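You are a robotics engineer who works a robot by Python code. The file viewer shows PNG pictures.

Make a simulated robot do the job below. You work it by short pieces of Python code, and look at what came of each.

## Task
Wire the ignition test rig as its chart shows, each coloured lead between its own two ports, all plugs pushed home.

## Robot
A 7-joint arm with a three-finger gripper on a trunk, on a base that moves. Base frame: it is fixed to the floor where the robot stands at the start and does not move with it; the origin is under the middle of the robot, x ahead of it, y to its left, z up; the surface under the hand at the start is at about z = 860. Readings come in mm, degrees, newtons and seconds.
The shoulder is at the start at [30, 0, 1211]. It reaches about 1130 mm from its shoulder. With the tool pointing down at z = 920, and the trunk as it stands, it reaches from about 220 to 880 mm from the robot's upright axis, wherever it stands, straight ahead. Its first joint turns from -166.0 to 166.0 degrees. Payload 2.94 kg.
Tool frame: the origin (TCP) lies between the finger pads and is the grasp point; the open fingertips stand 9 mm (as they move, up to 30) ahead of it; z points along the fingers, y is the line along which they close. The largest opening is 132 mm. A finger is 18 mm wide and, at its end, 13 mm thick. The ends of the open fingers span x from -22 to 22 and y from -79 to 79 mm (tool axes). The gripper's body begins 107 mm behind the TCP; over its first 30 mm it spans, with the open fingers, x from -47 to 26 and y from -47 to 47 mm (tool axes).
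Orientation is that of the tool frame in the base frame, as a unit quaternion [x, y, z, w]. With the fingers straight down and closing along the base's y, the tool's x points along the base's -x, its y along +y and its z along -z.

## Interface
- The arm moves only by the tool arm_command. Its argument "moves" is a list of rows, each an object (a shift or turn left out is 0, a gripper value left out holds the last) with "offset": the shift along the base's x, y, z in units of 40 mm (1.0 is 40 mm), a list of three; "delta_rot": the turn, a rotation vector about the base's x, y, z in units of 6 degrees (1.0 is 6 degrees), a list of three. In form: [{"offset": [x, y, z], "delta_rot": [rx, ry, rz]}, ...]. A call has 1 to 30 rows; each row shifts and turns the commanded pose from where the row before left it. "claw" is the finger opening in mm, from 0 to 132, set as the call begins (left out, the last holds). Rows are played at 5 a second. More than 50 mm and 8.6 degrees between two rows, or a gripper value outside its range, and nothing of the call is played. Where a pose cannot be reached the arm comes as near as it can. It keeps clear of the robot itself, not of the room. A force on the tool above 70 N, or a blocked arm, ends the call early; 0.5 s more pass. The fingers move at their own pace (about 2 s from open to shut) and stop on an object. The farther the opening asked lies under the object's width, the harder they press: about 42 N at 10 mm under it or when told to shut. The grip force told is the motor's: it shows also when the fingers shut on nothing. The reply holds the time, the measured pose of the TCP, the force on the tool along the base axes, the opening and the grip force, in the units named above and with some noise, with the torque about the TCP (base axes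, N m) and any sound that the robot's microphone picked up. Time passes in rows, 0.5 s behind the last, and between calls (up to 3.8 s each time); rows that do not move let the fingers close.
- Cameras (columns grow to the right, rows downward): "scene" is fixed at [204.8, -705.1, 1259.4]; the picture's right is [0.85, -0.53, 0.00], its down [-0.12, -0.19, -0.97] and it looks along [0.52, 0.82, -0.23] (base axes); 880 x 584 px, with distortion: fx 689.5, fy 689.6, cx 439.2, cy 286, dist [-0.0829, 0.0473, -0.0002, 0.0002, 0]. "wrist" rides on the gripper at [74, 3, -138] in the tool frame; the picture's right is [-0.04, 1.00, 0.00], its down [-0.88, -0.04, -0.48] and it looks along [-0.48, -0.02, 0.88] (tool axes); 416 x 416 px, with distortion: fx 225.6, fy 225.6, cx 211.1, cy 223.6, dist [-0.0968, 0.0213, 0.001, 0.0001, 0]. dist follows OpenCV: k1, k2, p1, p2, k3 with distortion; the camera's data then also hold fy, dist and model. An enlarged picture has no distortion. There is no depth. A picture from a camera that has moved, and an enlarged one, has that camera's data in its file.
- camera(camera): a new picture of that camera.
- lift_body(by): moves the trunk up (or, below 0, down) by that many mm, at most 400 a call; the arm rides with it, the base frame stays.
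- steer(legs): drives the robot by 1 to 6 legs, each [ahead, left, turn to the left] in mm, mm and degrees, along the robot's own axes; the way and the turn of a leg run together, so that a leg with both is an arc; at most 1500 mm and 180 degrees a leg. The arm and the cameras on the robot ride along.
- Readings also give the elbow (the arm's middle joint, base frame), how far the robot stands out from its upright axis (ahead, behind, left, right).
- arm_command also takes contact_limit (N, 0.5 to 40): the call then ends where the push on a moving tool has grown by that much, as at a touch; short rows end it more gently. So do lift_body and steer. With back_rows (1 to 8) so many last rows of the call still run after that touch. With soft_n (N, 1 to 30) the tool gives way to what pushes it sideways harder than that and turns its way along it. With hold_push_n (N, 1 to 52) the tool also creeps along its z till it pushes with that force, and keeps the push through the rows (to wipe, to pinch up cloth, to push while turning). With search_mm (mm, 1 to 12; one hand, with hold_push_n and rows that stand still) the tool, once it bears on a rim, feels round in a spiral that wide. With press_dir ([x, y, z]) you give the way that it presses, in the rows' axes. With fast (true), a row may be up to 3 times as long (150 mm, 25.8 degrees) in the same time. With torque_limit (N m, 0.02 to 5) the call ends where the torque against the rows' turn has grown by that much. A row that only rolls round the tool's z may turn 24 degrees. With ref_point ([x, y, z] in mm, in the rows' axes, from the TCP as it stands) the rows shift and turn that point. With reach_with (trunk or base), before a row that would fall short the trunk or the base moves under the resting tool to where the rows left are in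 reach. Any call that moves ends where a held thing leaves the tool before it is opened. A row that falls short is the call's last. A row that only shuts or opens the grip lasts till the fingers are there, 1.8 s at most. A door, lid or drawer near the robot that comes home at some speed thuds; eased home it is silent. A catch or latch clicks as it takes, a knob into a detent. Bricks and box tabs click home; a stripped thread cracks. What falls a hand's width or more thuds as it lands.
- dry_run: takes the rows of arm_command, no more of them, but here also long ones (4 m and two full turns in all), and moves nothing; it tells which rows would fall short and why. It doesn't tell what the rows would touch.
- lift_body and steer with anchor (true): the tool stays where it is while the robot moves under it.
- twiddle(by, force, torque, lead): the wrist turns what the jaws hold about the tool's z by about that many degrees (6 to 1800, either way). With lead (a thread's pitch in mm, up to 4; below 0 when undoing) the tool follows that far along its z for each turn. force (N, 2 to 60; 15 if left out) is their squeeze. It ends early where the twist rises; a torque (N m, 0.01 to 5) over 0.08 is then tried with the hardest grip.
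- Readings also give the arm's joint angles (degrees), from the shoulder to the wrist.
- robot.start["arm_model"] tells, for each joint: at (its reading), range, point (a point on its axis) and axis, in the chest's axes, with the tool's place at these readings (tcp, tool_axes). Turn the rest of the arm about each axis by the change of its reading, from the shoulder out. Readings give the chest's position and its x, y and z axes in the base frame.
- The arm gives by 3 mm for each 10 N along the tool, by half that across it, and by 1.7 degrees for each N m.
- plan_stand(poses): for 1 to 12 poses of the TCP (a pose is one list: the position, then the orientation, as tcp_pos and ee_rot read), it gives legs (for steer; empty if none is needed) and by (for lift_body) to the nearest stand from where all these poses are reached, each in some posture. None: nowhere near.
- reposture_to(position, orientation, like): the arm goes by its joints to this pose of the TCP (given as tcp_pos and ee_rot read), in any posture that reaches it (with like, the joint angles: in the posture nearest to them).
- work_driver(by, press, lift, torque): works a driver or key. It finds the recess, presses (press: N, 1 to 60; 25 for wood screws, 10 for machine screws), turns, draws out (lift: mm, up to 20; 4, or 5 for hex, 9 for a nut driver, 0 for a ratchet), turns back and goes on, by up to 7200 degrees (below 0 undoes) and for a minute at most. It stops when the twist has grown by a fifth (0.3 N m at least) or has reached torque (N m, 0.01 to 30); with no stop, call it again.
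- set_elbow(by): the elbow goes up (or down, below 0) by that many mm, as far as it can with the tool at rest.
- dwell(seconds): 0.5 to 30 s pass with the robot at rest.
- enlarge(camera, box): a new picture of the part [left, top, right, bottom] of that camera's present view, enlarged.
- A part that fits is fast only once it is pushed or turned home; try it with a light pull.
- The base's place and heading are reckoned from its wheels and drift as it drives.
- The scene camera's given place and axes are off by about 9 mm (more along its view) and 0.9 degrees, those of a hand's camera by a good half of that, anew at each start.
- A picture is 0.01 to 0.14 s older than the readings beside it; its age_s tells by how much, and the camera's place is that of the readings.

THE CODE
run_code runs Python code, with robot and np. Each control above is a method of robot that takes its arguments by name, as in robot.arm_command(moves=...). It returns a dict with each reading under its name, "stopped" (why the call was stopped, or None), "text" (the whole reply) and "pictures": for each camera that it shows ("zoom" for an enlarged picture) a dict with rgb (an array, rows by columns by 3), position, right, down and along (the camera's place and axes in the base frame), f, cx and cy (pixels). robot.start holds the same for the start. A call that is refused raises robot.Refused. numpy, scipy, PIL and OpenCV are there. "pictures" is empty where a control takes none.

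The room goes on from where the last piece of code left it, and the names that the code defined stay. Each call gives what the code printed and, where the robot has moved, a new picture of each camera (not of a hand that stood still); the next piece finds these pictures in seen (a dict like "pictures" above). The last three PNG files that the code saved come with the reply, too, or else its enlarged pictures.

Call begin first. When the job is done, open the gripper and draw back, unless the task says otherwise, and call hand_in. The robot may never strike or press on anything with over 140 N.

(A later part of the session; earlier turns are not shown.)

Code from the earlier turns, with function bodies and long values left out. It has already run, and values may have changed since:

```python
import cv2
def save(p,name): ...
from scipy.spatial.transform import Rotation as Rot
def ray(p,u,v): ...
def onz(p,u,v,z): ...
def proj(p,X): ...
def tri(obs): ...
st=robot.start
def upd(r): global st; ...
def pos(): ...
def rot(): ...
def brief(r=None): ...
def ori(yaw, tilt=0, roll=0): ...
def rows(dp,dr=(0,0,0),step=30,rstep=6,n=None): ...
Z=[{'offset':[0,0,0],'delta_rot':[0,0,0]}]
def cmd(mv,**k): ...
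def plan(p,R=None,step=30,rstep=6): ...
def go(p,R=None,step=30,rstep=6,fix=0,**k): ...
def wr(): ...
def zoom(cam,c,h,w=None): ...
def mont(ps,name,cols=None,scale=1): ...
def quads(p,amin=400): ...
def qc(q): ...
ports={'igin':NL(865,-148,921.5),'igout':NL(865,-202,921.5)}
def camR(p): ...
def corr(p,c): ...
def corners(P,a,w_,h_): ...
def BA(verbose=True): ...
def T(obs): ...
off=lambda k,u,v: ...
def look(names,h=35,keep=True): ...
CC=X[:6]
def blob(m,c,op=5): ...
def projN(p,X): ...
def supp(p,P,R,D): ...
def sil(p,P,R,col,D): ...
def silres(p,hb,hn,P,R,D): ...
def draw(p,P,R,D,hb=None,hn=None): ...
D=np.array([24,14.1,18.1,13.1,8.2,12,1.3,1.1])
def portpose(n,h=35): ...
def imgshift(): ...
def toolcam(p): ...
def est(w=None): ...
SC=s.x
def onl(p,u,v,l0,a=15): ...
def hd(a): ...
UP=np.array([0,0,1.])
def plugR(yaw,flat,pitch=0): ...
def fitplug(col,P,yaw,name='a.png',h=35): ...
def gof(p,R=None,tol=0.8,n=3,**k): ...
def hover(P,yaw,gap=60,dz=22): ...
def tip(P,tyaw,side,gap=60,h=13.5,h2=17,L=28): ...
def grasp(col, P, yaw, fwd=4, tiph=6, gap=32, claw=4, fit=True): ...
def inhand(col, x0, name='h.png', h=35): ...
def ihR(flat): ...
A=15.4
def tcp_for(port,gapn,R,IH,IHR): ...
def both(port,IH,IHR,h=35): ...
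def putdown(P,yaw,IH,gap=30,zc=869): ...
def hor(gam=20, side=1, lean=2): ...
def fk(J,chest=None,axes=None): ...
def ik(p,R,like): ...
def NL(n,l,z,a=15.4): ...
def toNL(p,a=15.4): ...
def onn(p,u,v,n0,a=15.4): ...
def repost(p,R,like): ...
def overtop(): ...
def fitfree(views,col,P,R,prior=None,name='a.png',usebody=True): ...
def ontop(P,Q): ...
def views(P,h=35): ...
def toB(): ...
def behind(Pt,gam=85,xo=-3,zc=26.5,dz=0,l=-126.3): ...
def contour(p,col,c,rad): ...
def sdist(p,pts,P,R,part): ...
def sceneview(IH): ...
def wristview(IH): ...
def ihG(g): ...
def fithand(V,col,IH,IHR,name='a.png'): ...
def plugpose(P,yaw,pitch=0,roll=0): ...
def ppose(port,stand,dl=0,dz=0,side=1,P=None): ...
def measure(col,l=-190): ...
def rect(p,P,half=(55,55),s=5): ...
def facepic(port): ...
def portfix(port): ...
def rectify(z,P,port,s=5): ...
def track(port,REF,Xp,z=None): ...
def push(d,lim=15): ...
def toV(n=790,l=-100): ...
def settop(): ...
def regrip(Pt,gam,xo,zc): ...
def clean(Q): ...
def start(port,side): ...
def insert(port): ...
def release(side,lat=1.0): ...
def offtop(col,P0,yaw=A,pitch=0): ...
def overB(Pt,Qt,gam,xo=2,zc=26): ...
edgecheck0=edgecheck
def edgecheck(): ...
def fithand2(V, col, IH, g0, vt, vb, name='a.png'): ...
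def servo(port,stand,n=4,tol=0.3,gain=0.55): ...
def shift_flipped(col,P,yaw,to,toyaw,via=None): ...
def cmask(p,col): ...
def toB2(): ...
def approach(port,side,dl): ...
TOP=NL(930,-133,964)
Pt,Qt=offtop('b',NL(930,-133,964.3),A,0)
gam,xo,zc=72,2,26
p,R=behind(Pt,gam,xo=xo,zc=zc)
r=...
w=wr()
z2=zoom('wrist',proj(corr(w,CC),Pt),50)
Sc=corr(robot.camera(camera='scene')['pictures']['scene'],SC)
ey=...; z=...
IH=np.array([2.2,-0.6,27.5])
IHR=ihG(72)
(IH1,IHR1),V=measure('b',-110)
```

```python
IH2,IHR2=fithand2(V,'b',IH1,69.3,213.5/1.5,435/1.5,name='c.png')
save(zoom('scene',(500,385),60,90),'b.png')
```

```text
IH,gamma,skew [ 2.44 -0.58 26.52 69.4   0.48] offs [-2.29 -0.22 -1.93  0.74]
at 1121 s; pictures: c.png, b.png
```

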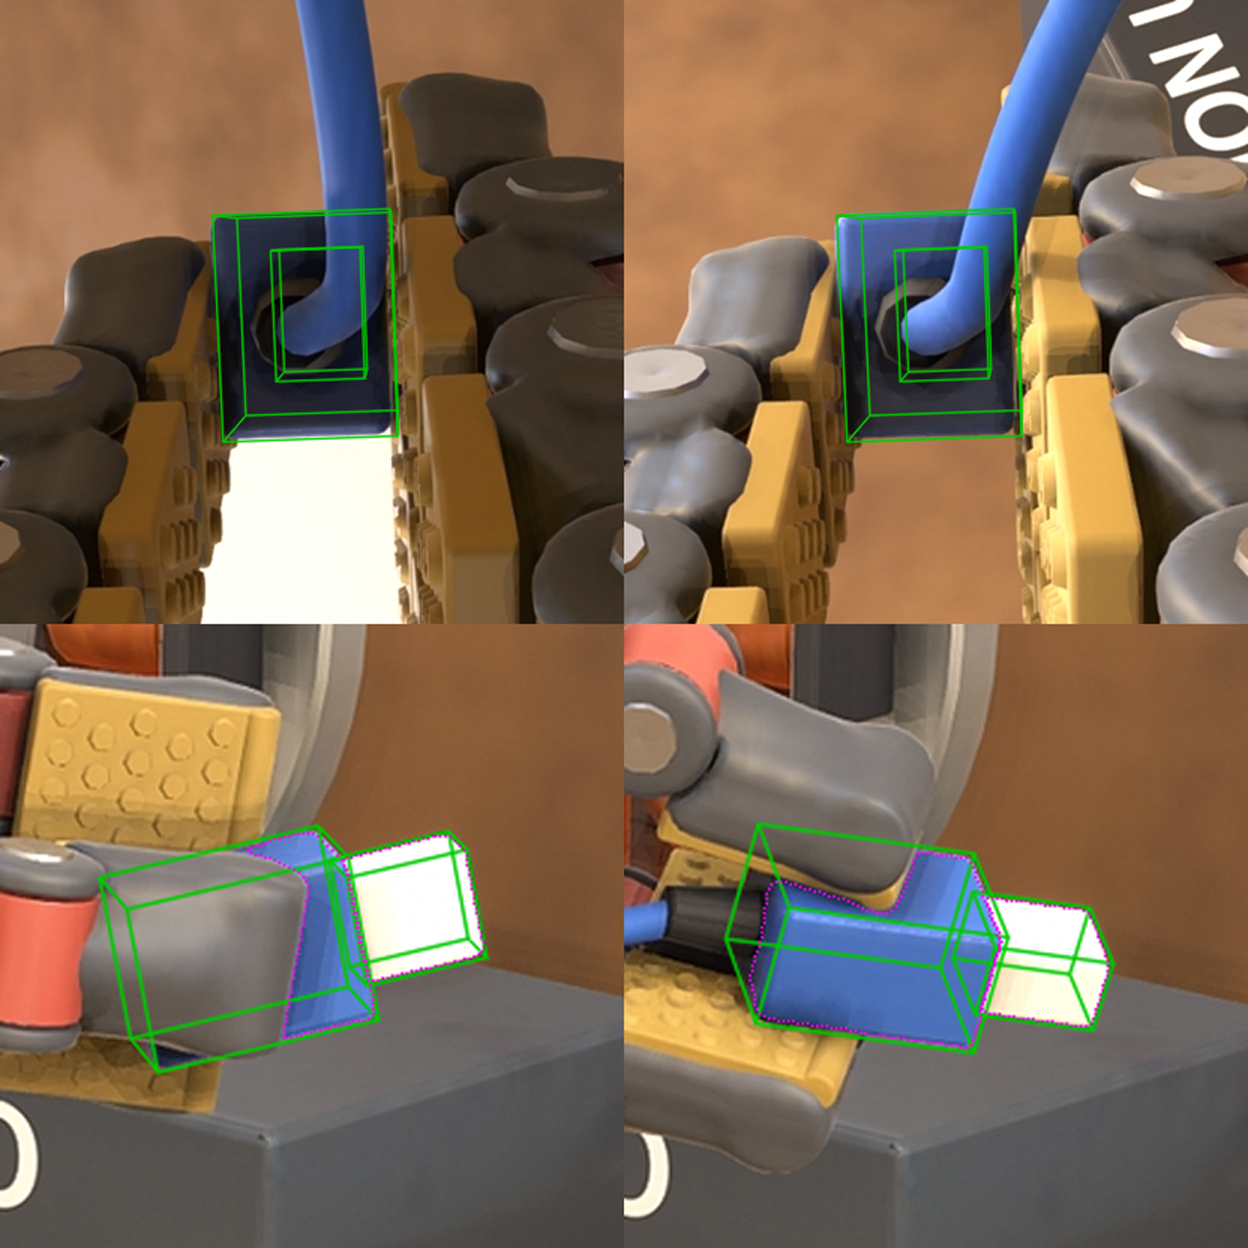

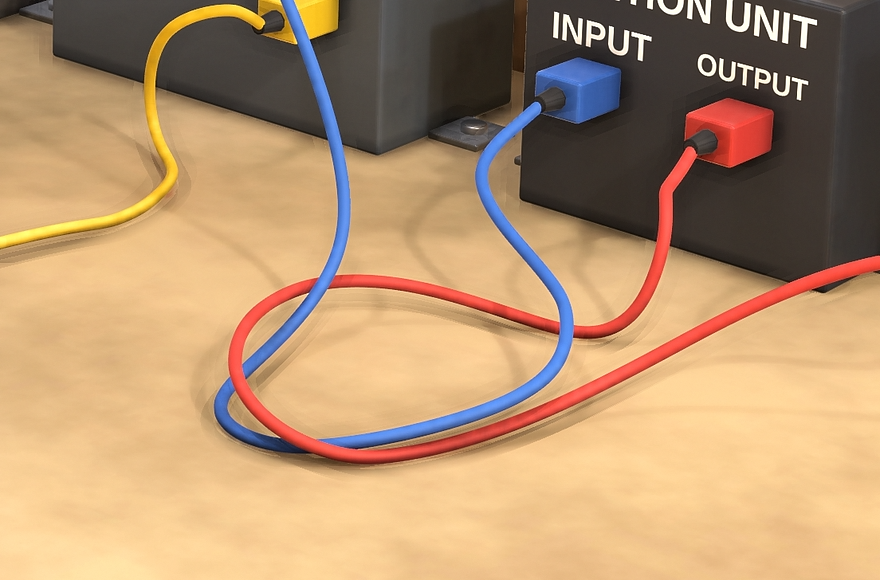

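```python
IH=IH2.copy(); IHR=ihG(69.4)*Rot.from_euler('z',0.6,degrees=True); PITCH=2.0
go(*plugpose(NL(815,-40,1000),A-10,2,-88),step=10,rstep=4,contact_limit=6); brief()
go(*plugpose(NL(820,45,990),A,2,-90),step=10,rstep=4,contact_limit=6); brief()
save(zoom('scene',(460,360),80,120),'b.png')
```

```text
t 1123.8 pos [772.9, 187.7, 998.6] q [-0.43, 0.58, -0.544, 0.428] F [-0.5, -0.2, 0.4] T [0.0, -0.02, 0.04] gap 13.8 37.6 stop None J [-39.1, 33.0, 41.5, 98.6, 54.3, -83.8, -93.7]
t 1127.7 pos [751.1, 265.6, 992.2] q [-0.484, 0.525, -0.52, 0.469] F [-0.5, -0.7, -0.3] T [0.01, 0.03, 0.02] gap 13.8 38.2 stop None J [-44.8, 34.5, 41.9, 97.5, 50.0, -85.2, -95.0]
at 1128 s; pictures: scene, wrist, b.png
```

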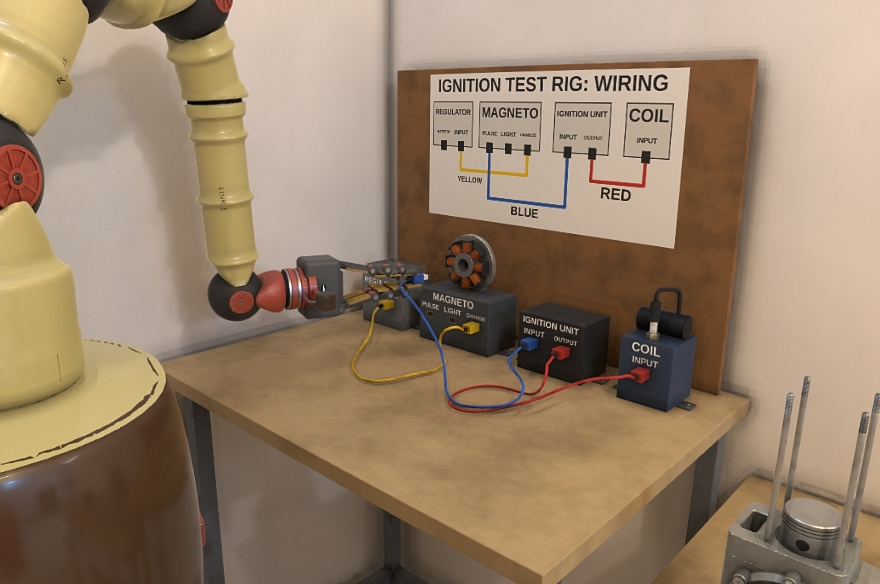

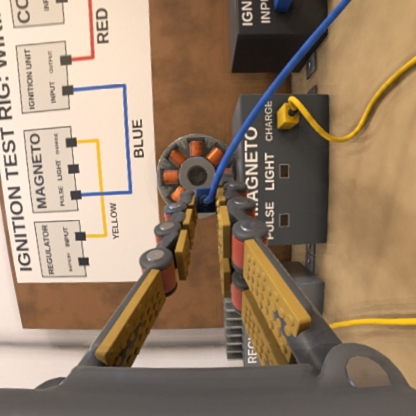

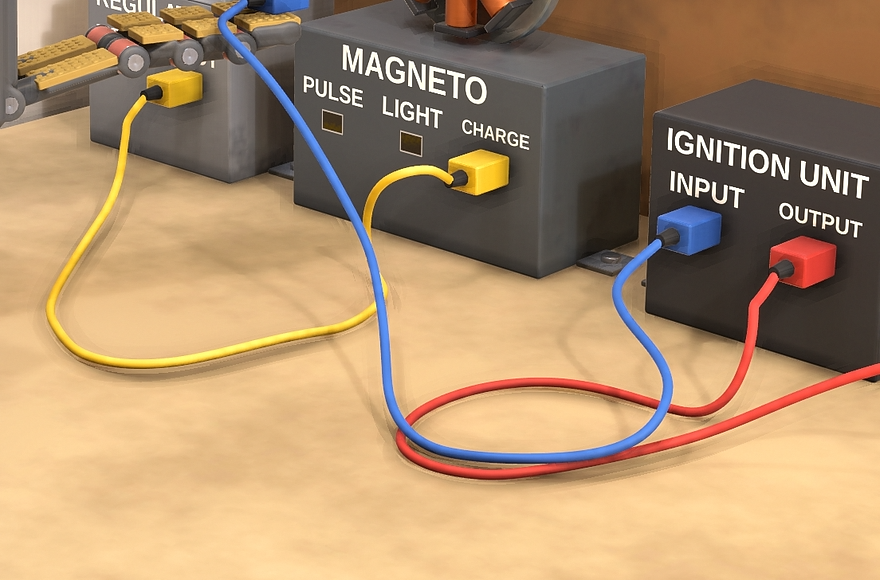

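```python
print([k for k in st.keys()])
print('elbow NL',toNL(np.array(st['elbow'])))
p,R=ppose('pulse',12,-24,0,-1); print(toNL(p), 'wrist',toNL(p+R.apply([0,0,-290])))
```

```text
['stopped', 'text', 'time_s', 'tcp_pos', 'ee_rot', 'force', 'torque', 'finger_gap', 'finger_force', 'joint angles', 'elbow', "joints allow a turn about the tool's z of", 'trunk travel left (down, up)', 'robot x, y, heading', 'stands out', 'chest position', 'chest axes', 'pictures']
elbow NL [ 463.44  108.84 1405.5 ]
[822.18  59.75 911.12] wrist [550.8  161.78 917.75]
at 1128 s; pictures: none, as the robot has not moved
```

```python
Xp,REF=approach('pulse',-1,-24)
Sc=corr(robot.camera(camera='scene')['pictures']['scene'],SC); save(zoom('scene',proj(Sc,ports['pulse']-hd(A)*60),70,105),'b.png')
```

```text
[ 0.01 -1.   -0.02]
t 1135.7 pos [776.0, 275.5, 910.5] q [-0.484, 0.526, -0.519, 0.469] F [0.3, -0.8, -0.2] T [0.01, 0.02, 0.01] gap 13.8 37.2 stop None J [-43.4, 46.7, 41.7, 86.6, 48.5, -85.7, -94.1]
port at [883.23  72.43 910.92] corners [-6.86 -4.92  6.83 -4.93  6.85  4.91 -6.84  4.94]
at 1136 s; pictures: scene, wrist, a.png, b.png
```

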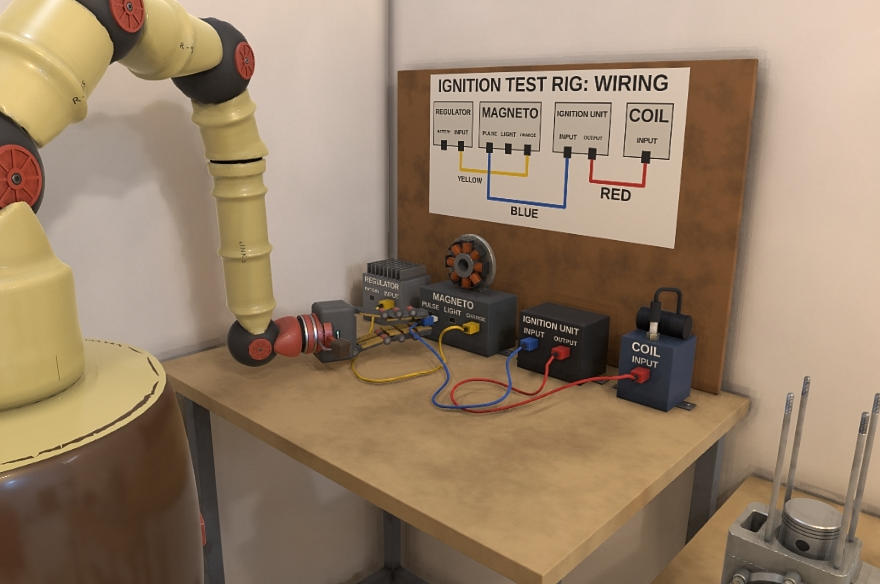

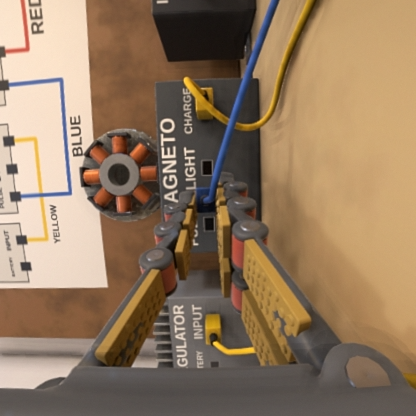

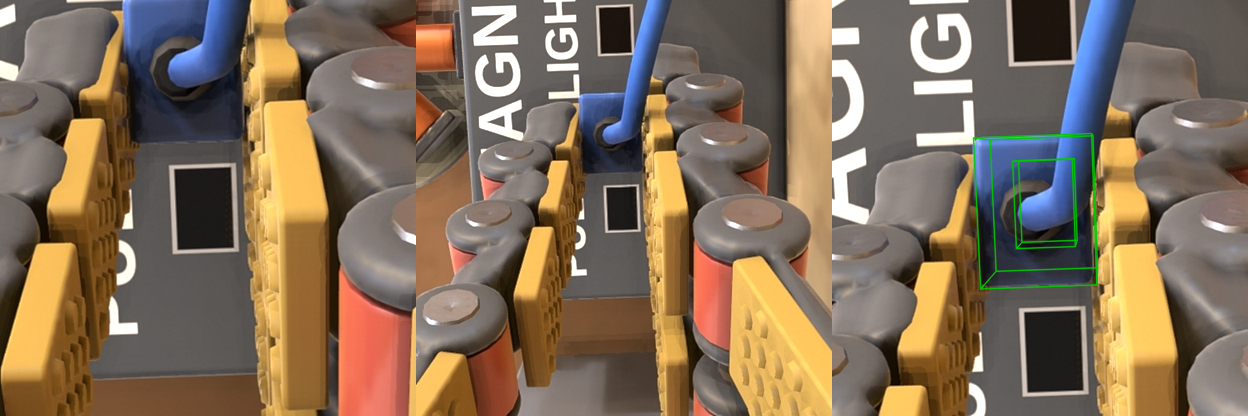

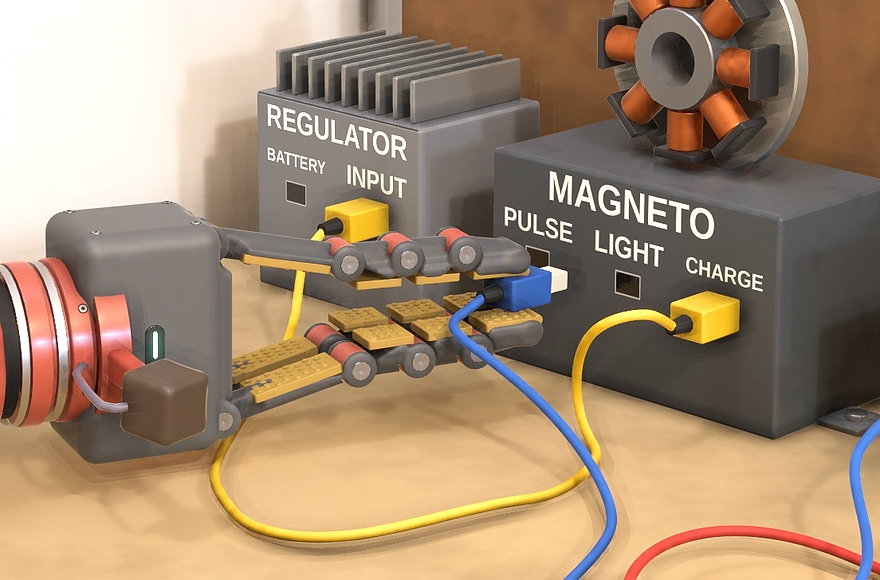

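```python
err=start('pulse',-1)
```

```text
t 1139.3 pos [778.7, 300.9, 911.2] q [-0.483, 0.53, -0.516, 0.469] F [0.0, -1.4, 0.8] T [0.0, 0.0, 0.02] gap 13.8 37.8 stop None J [-45.6, 47.6, 40.5, 84.8, 50.9, -84.1, -95.4]
shift 0.98 0.36 ncc 0.95 0.86  port-tip (n,l,z) [4.04 0.62 0.19] plug ypr [ 15.27   2.12 -89.43]
shift 1.19 0.37 ncc 0.96 0.87  port-tip (n,l,z) [4.13 0.78 0.1 ] plug ypr [ 15.27   2.12 -89.48]
shift -0.88 -0.43 ncc 0.95 0.96  port-tip (n,l,z) [ 6.43 -0.47 -0.7 ] plug ypr [ 15.18   2.11 -89.51]
shift 0.13 0.24 ncc 0.96 0.96  port-tip (n,l,z) [5.75 0.45 0.48] plug ypr [ 15.23   2.14 -89.61]
shift -1.42 -0.18 ncc 0.97 0.95  port-tip (n,l,z) [ 2.22  0.39 -0.61] plug ypr [ 15.23   2.12 -89.56]
shift -1.41 -0.23 ncc 0.97 0.94  port-tip (n,l,z) [ 2.21  0.37 -0.65] plug ypr [ 15.23   2.12 -89.55]
shift 0.01 0.75 ncc 0.96 0.86  port-tip (n,l,z) [ 1.4  -0.27 -0.69] plug ypr [ 15.21   2.04 -89.55]
at 1145 s; pictures: scene, wrist, b.png, a.png
```

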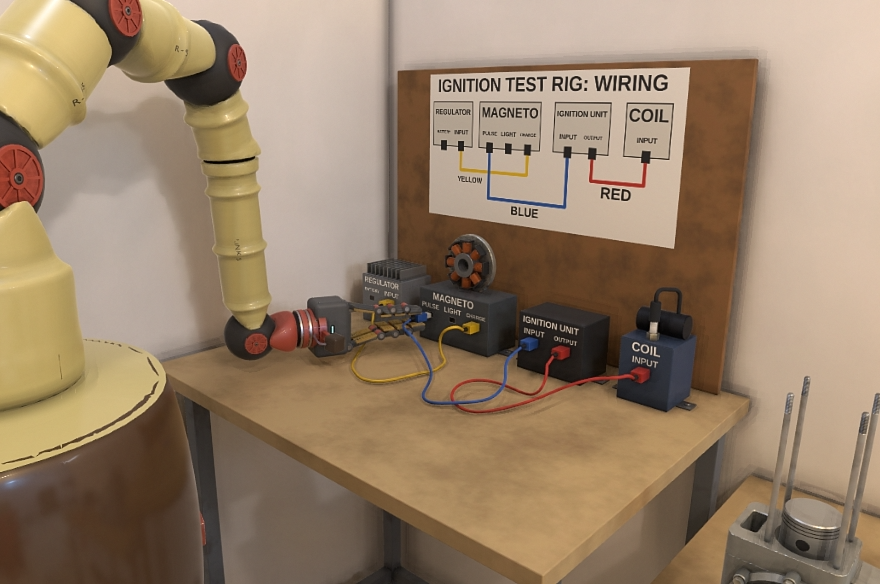

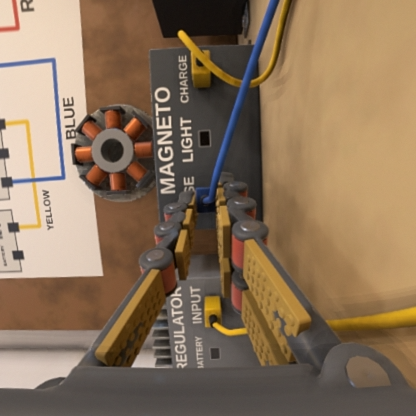

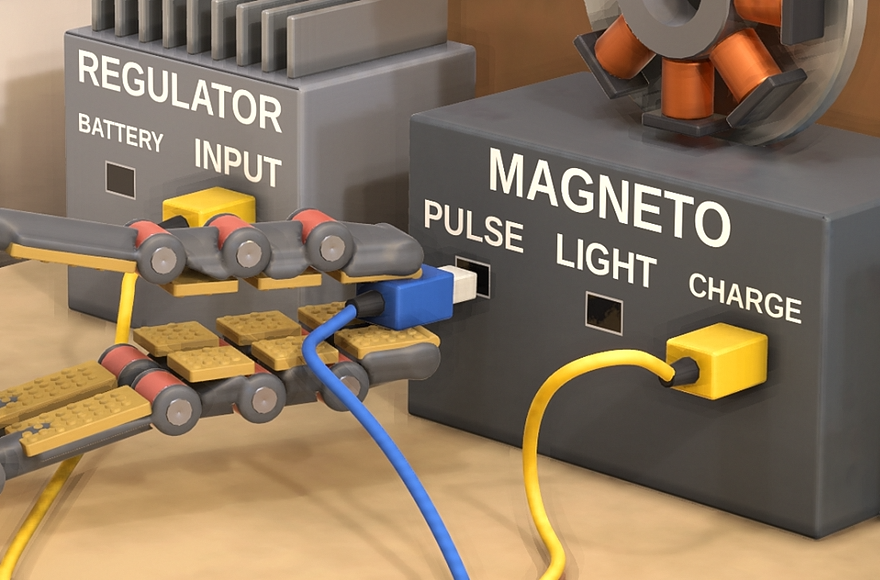

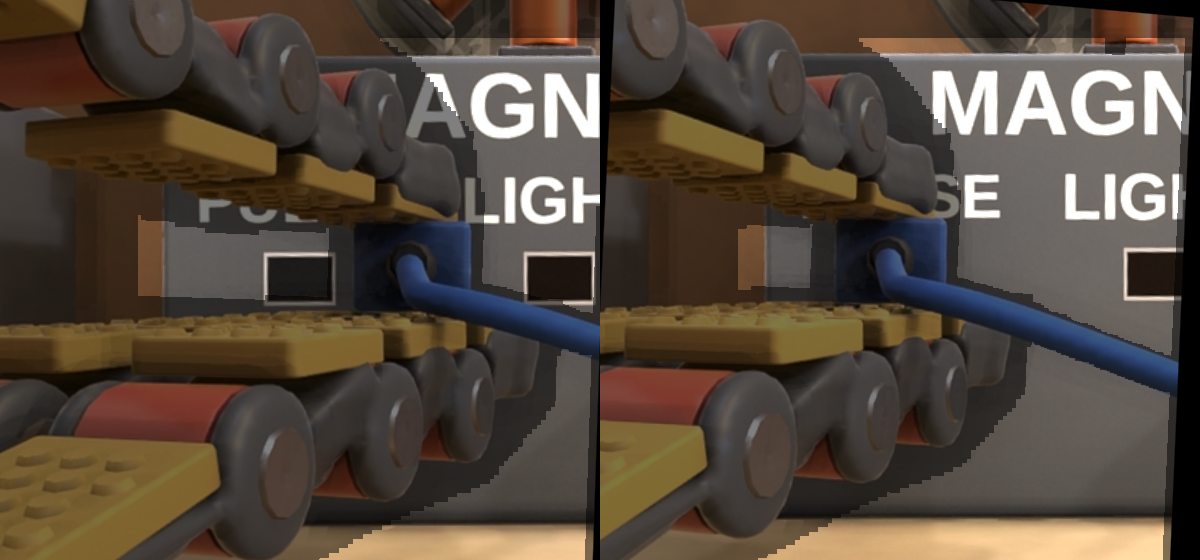

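```python
err,a,b=servo('pulse',2,6,0.4)
print(err)
if np.abs(err[1:]).max()<0.7:
    ok=insert('pulse')
```

```text
shift -0.53 0.70 ncc 0.96 0.90  port-tip (n,l,z) [2.45 0.3  0.5 ] plug ypr [ 15.22   2.07 -89.51]
shift 1.11 0.92 ncc 0.97 0.96  port-tip (n,l,z) [2.82 0.07 0.65] plug ypr [ 15.16   2.05 -89.61]
shift 0.69 0.23 ncc 0.95 0.89  port-tip (n,l,z) [ 2.05 -0.37 -0.45] plug ypr [ 15.23   2.11 -89.58]
shift 0.53 0.14 ncc 0.95 0.88  port-tip (n,l,z) [ 2.05 -0.59 -0.54] plug ypr [ 15.25   2.11 -89.58]
shift 0.74 -1.13 ncc 0.95 0.92  port-tip (n,l,z) [ 2.83 -0.18  0.64] plug ypr [ 15.25   2.12 -89.55]
shift 0.70 -0.99 ncc 0.95 0.95  port-tip (n,l,z) [ 2.72 -0.22  0.69] plug ypr [ 15.26   2.12 -89.55]
[ 2.72 -0.22  0.69]
t 1153.0 pos [785.3, 303.3, 911.2] q [-0.483, 0.528, -0.517, 0.47] F [-0.2, 0.1, 1.7] T [0.01, -0.08, 0.01] gap 13.8 37.5 stop None J [-45.1, 48.3, 39.9, 83.8, 50.5, -83.7, -96.1]
shift 1.81 0.09 ncc 0.96 0.90  port-tip (n,l,z) [-3.57 -0.34  0.27] plug ypr [ 15.39   1.87 -89.58]
n,l,z [840.02  83.36 910.95] F [-3.22  0.29  1.44] T [0.0, -0.11, -0.05] gap 13.8 []
n,l,z [840.07  83.66 911.45] F [-4.66  0.53  0.32] T [0.01, 0.03, 0.0] gap 13.8 []
n,l,z [843.16  83.58 911.39] F [-3.99  0.57  1.41] T [0.0, -0.07, -0.01] gap 13.8 []
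n,l,z [843.94  83.27 911.36] F [-7.76  0.92  2.44] T [-0.03, -0.17, -0.03] gap 13.8 []
n,l,z [844.36  83.89 911.86] F [-10.21   0.24   3.25] T [-0.01, -0.16, -0.11] gap 13.8 []
n,l,z [847.1   83.64 911.45] F [-10.08   1.1    2.75] T [0.03, -0.13, -0.08] gap 13.8 []
n,l,z [849.66  83.36 911.12] F [-9.86  0.62  2.96] T [0.0, -0.12, -0.06] gap 13.8 ['heard: snap']
n,l,z [848.93  84.12 911.22] F [-13.05   2.34   2.19] T [0.05, -0.11, -0.01] gap 13.8 []
n,l,z [849.81  84.06 911.37] F [-20.06   0.27   3.17] T [0.03, -0.23, -0.11] gap 13.8 []
shift 0.32 -0.17 ncc 0.94 0.82  port-tip (n,l,z) [-15.48   0.54   0.5 ] plug ypr [ 15.08   2.02 -89.97]
snap True
at 1167 s; pictures: scene, wrist, a.png, b.png
```

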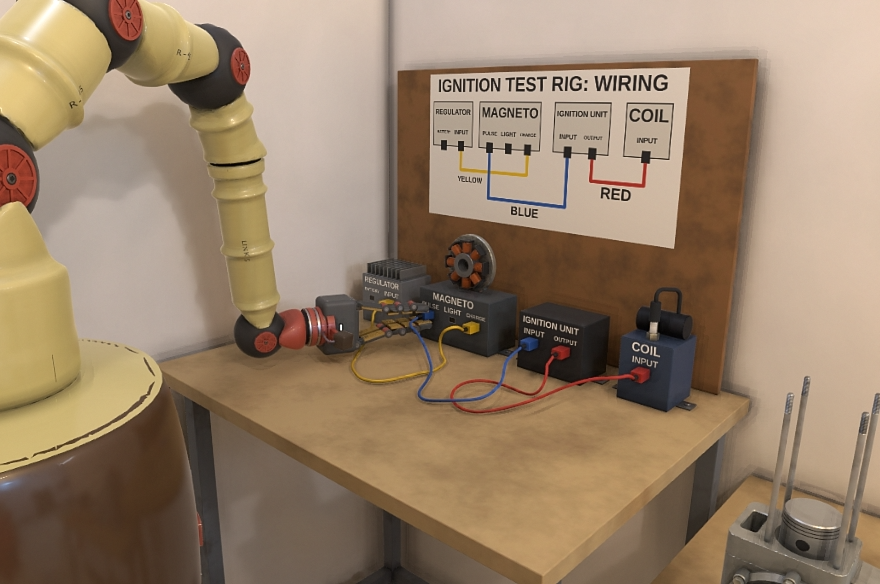

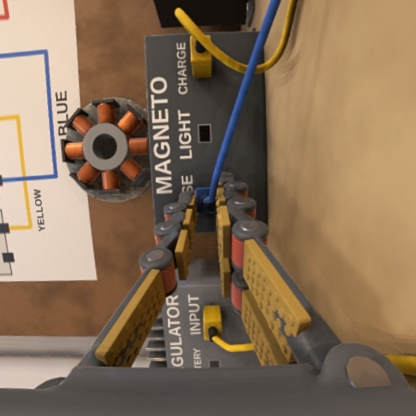

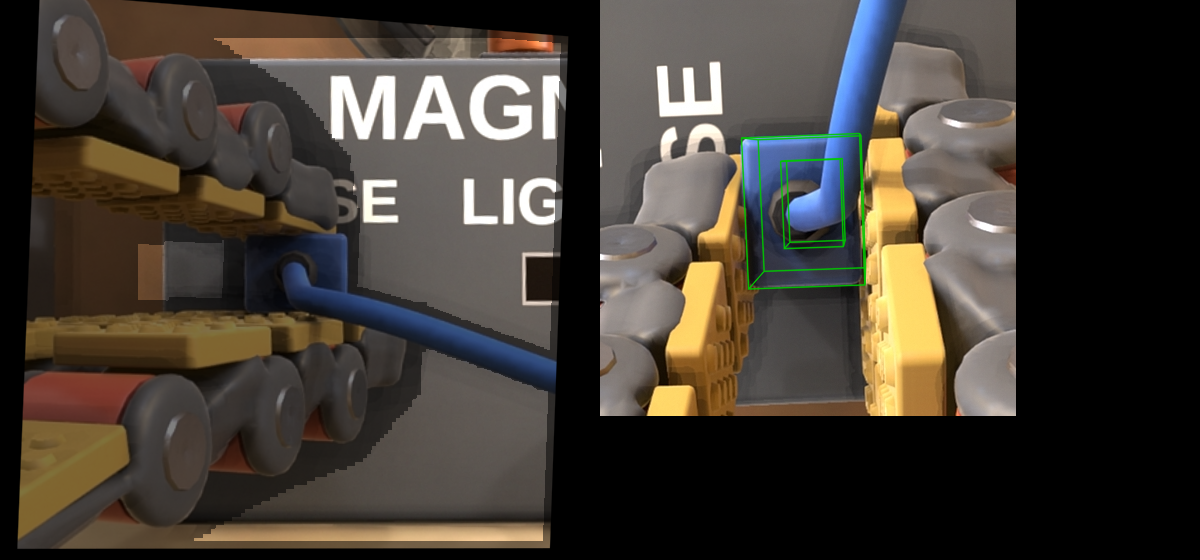

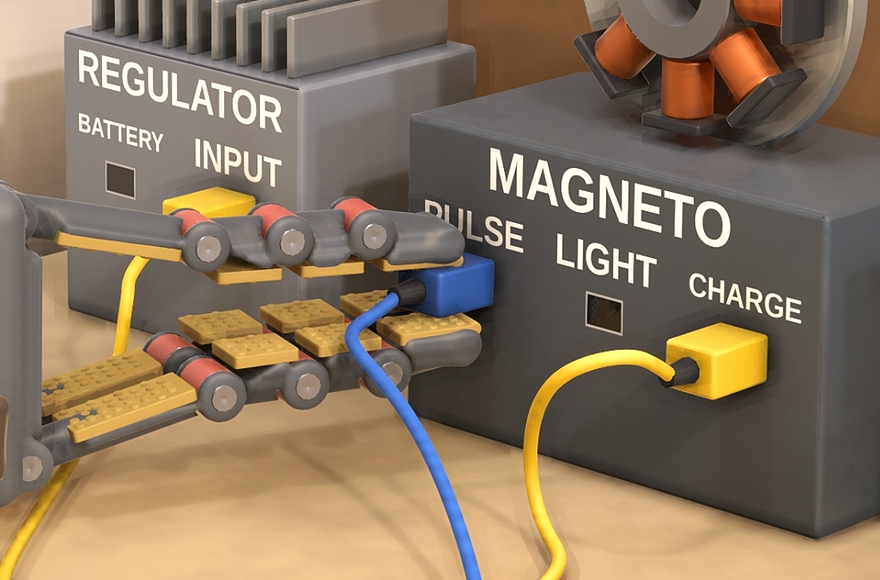

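```python
release(-1,lat=0.75)
if not st['stopped']:
    cmd(rows(UP*80-hd(A)*10,n=6),contact_limit=5); brief()
Sc=corr(robot.camera(camera='scene')['pictures']['scene'],SC); save(zoom('scene',proj(Sc,ports['pulse']-hd(A)*20),60,90),'b.png')
```

```text
n,l,z [849.5   83.94 911.15] F [-12.71   0.4    3.82] T [0.05, -0.26, -0.06] gap 13.8 []
n,l,z [849.41  83.72 910.93] F [-3.59  1.06  2.12] T [0.01, -0.13, 0.04] gap 13.8 []
t 1171.8 pos [797.2, 305.2, 911.3] q [-0.485, 0.527, -0.516, 0.47] F [-1.2, -0.7, 0.9] T [0.0, 0.01, -0.01] gap 24.6 0.0 stop None J [-44.2, 48.9, 39.3, 82.7, 49.6, -82.9, -97.0]
t 1174.1 pos [769.3, 313.8, 910.5] q [-0.485, 0.527, -0.516, 0.47] F [0.0, 0.3, -0.2] T [0.02, 0.0, -0.01] gap 24.6 0.2 stop None J [-47.2, 47.9, 40.3, 84.3, 52.3, -84.2, -95.9]
t 1177.1 pos [758.6, 343.5, 934.3] q [-0.485, 0.527, -0.516, 0.47] F [0.2, -0.1, -0.2] T [-0.03, 0.0, 0.01] gap 24.6 0.0 stop None J [-50.2, 45.8, 39.1, 85.0, 55.6, -83.0, -98.4]
t 1180.9 pos [749.6, 340.0, 1015.4] q [-0.485, 0.527, -0.516, 0.47] F [0.4, 0.4, -0.3] T [0.02, 0.02, -0.06] gap 24.6 0.1 stop None J [-50.9, 35.1, 38.2, 93.1, 56.6, -81.2, -101.4]
at 1181 s; pictures: scene, wrist, b.png
```

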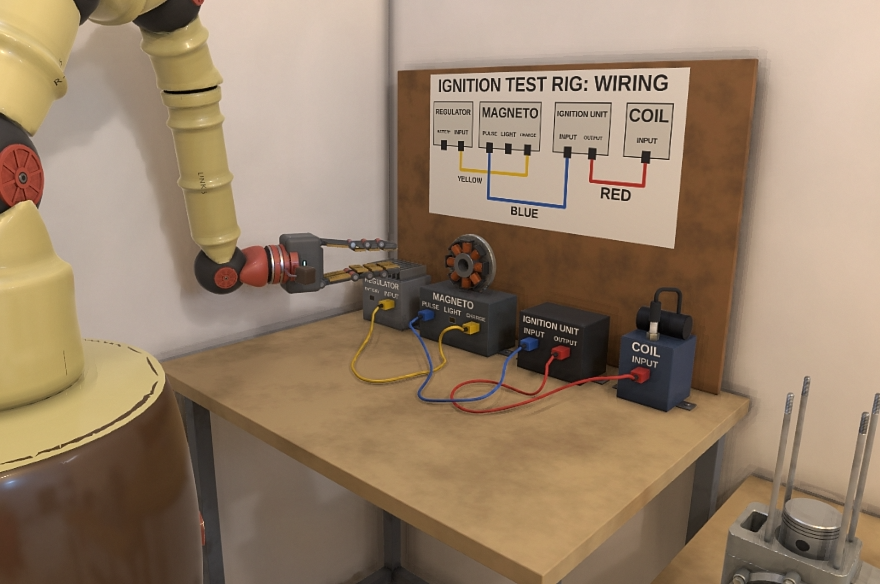

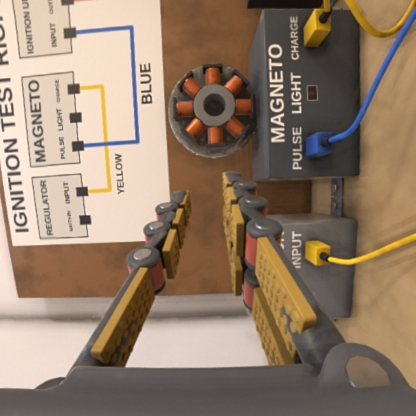

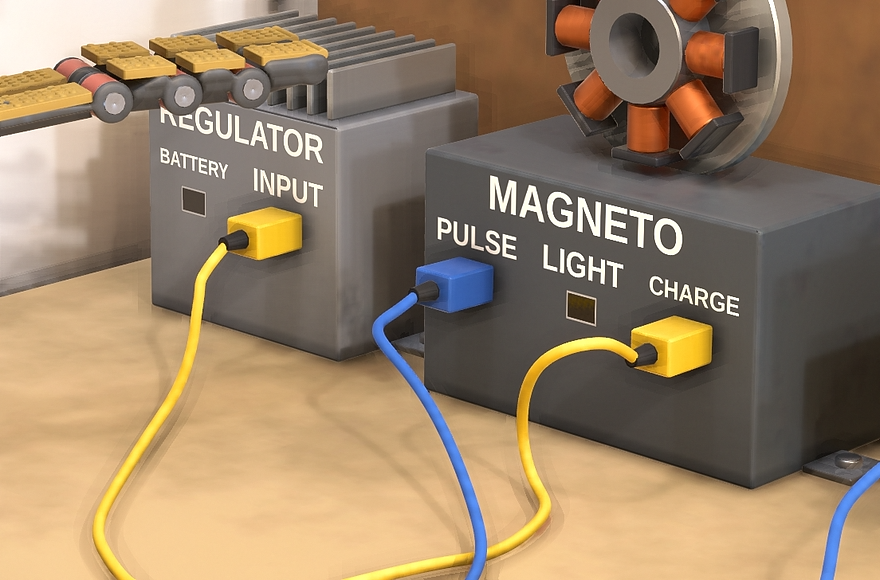

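```python
go(pos()+UP*40-hd(A)*20+hd(A+90)*(-60),step=20)
toV(800,-60)
cmd(Z*4,claw=110)
ims=[]
for l,names in ((110,['regin','pulse']),(-90,['charge','igin']),(-270,['igout','coil'])):
    go(NL(820,toNL(pos())[1],1110),ori(A),step=25)
    go(NL(820,l,1110),ori(A),step=25)
    go(NL(880,l,1110),ori(A),step=20); cmd(Z*2); brief()
    w=wr()
    for nme in names:
        z=zoom('wrist',proj(corr(w,CC),ports[nme]-hd(A)*12),22); im=z['rgb'].copy()
        cv2.putText(im,nme,(8,28),cv2.FONT_HERSHEY_SIMPLEX,0.9,(0,255,0),2); ims.append(im)
mont(ims,'a.png',3)
go(NL(720,-150,1110),ori(A),step=25); brief()
```

```text
t 1189.7 pos [787.5, 153.5, 1029.5] q [-0.132, 0.991, 0.0, -0.001] F [-0.1, 0.3, 0.9] T [-0.01, 0.01, -0.02] gap 24.6 0.1 stop None J [-16.0, 27.3, 18.0, 83.7, 0.1, 50.7, 0.5]
t 1197.3 pos [817.4, 343.7, 1110.5] q [-0.138, 0.99, 0.003, 0.001] F [0.3, 0.2, -1.0] T [-0.02, -0.02, -0.01] gap 109.6 0.2 stop None J [-29.3, 39.3, 9.5, 63.2, 0.3, 67.5, 12.9]
t 1202.8 pos [874.7, 145.6, 1111.7] q [-0.134, 0.991, 0.002, -0.001] F [0.1, 0.9, 1.1] T [0.05, -0.02, -0.02] gap 109.6 0.1 stop None J [-13.4, 35.8, 11.5, 66.4, 0.3, 65.9, -2.4]
t 1207.6 pos [923.5, -23.2, 1111.8] q [-0.134, 0.991, -0.003, 0.002] F [0.5, 0.4, -0.4] T [0.0, -0.03, 0.02] gap 109.6 0.0 stop None J [-0.1, 40.4, 10.1, 60.1, -0.2, 68.7, -15.5]
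t 1210.2 pos [729.4, 43.4, 1112.0] q [-0.132, 0.991, 0.001, -0.001] F [0.2, 0.2, 0.1] T [-0.02, 0.02, -0.04] gap 109.6 0.1 stop None J [-6.8, 11.8, 21.3, 93.3, 0.2, 53.4, -8.8]
at 1210 s; pictures: scene, wrist, a.png
```

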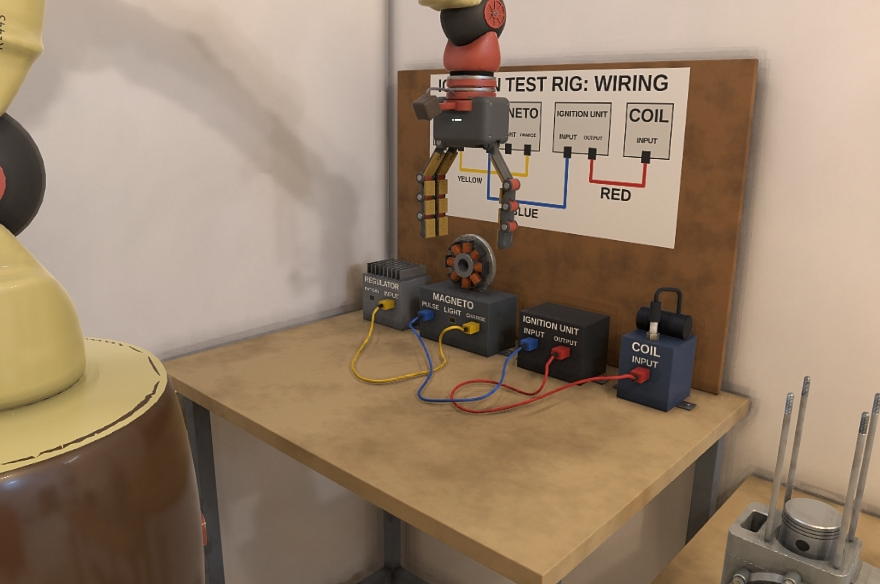

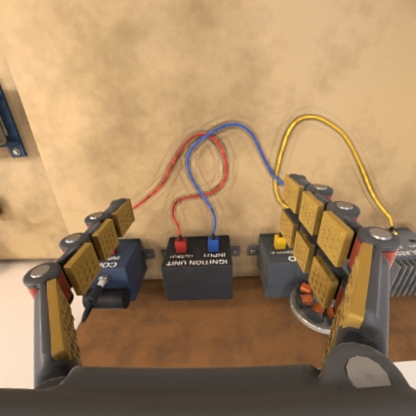

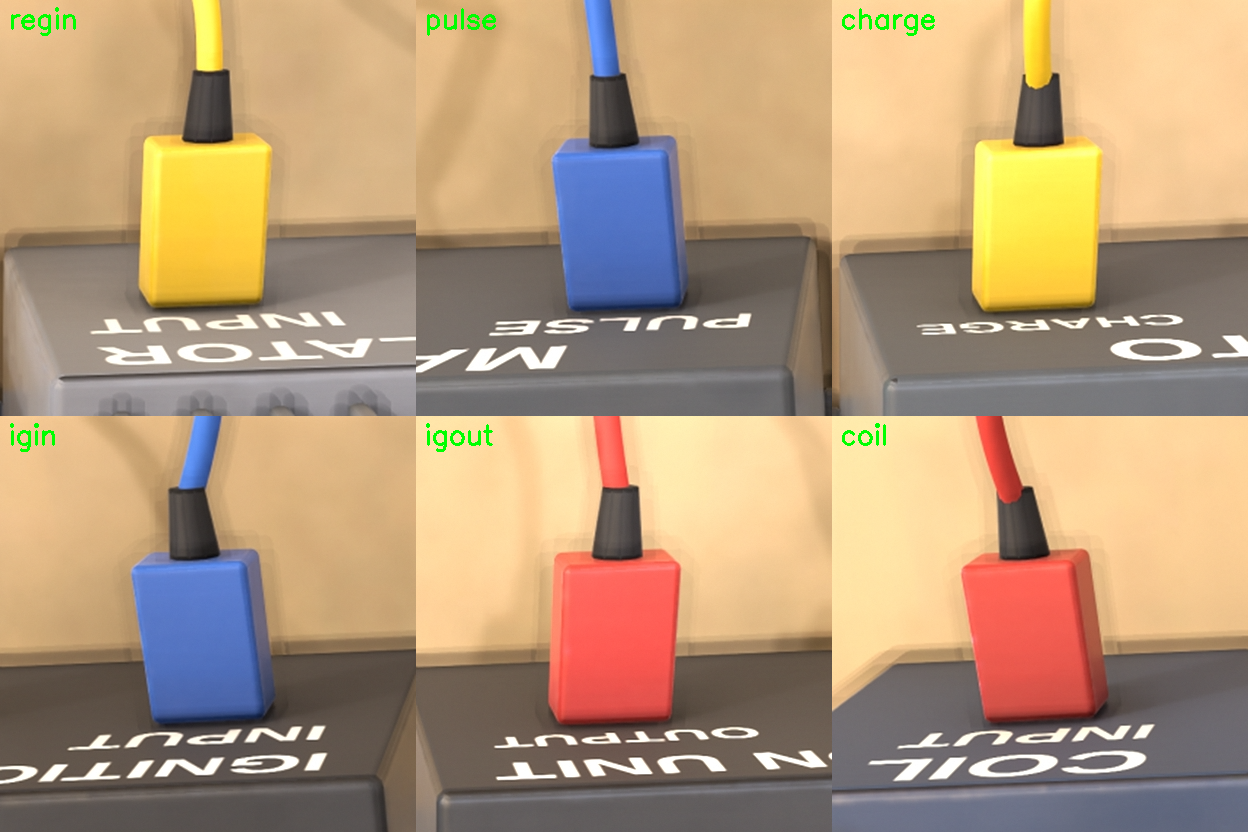

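```python
go(NL(600,-120,1130),ori(A),step=25); upd(robot.dwell(seconds=3)); brief()
save(zoom('scene',(558,145),95,143),'a.png')
save(zoom('scene',(510,335),108,163),'b.png')
```

```text
t 1215.0 pos [613.4, 45.9, 1130.3] q [-0.132, 0.991, 0.001, -0.001] F [-0.1, 0.0, -0.5] T [-0.03, -0.01, -0.02] gap 109.6 0.0 stop None J [-8.7, -3.7, 23.8, 109.3, 0.2, 50.5, -6.9]
at 1215 s; pictures: scene, wrist, a.png, b.png
```

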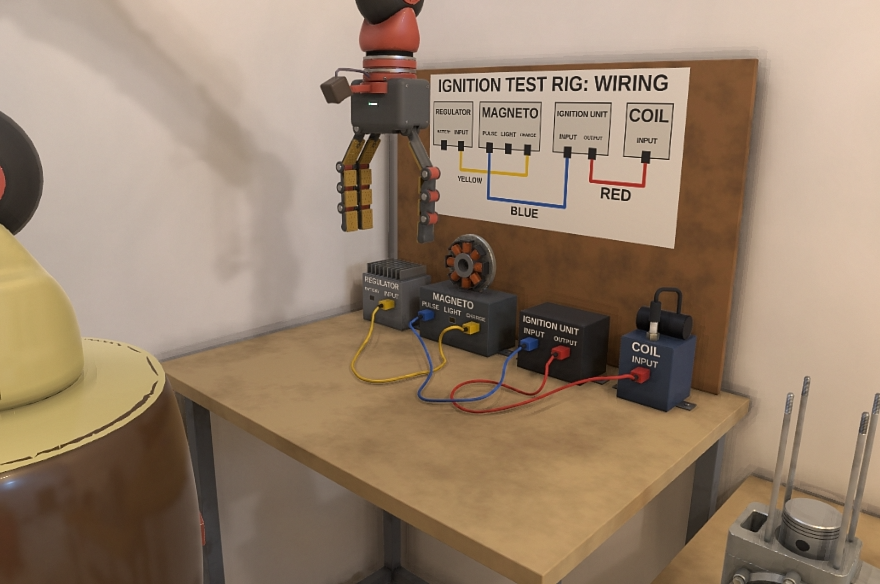

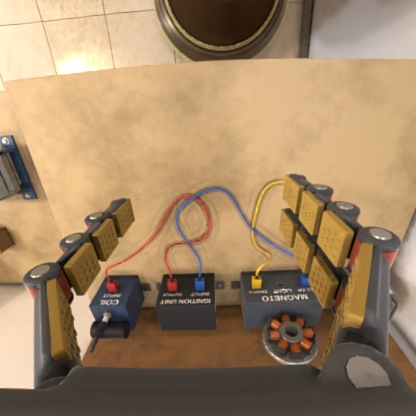

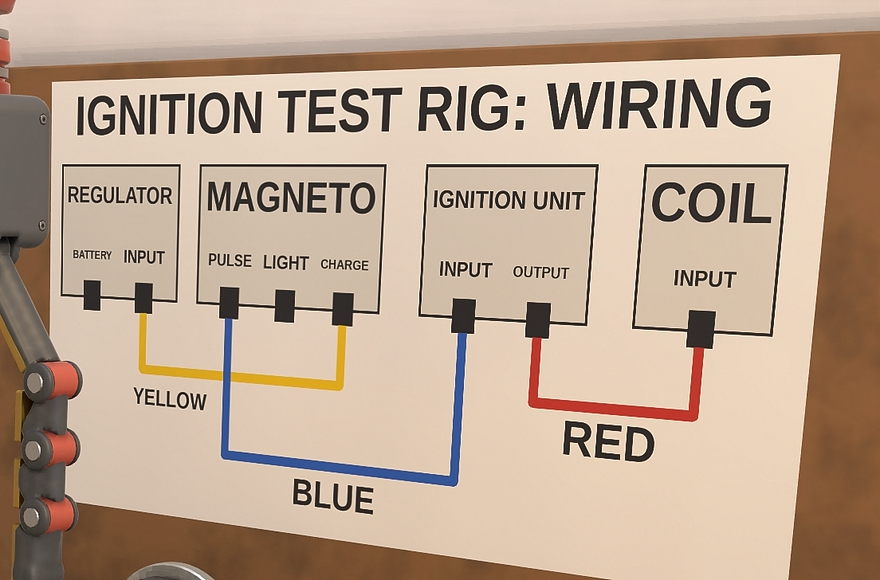

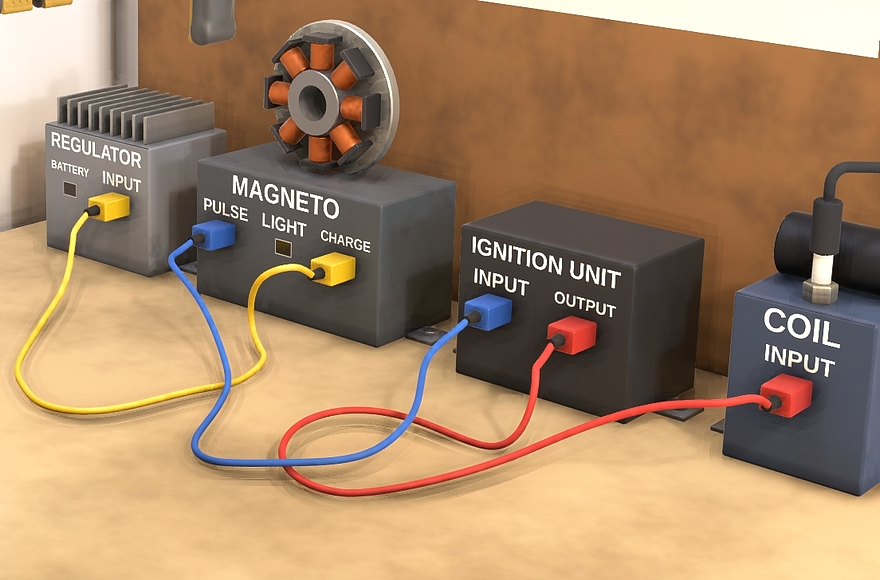

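Request:
hand_in()

```text
Handed in.
```

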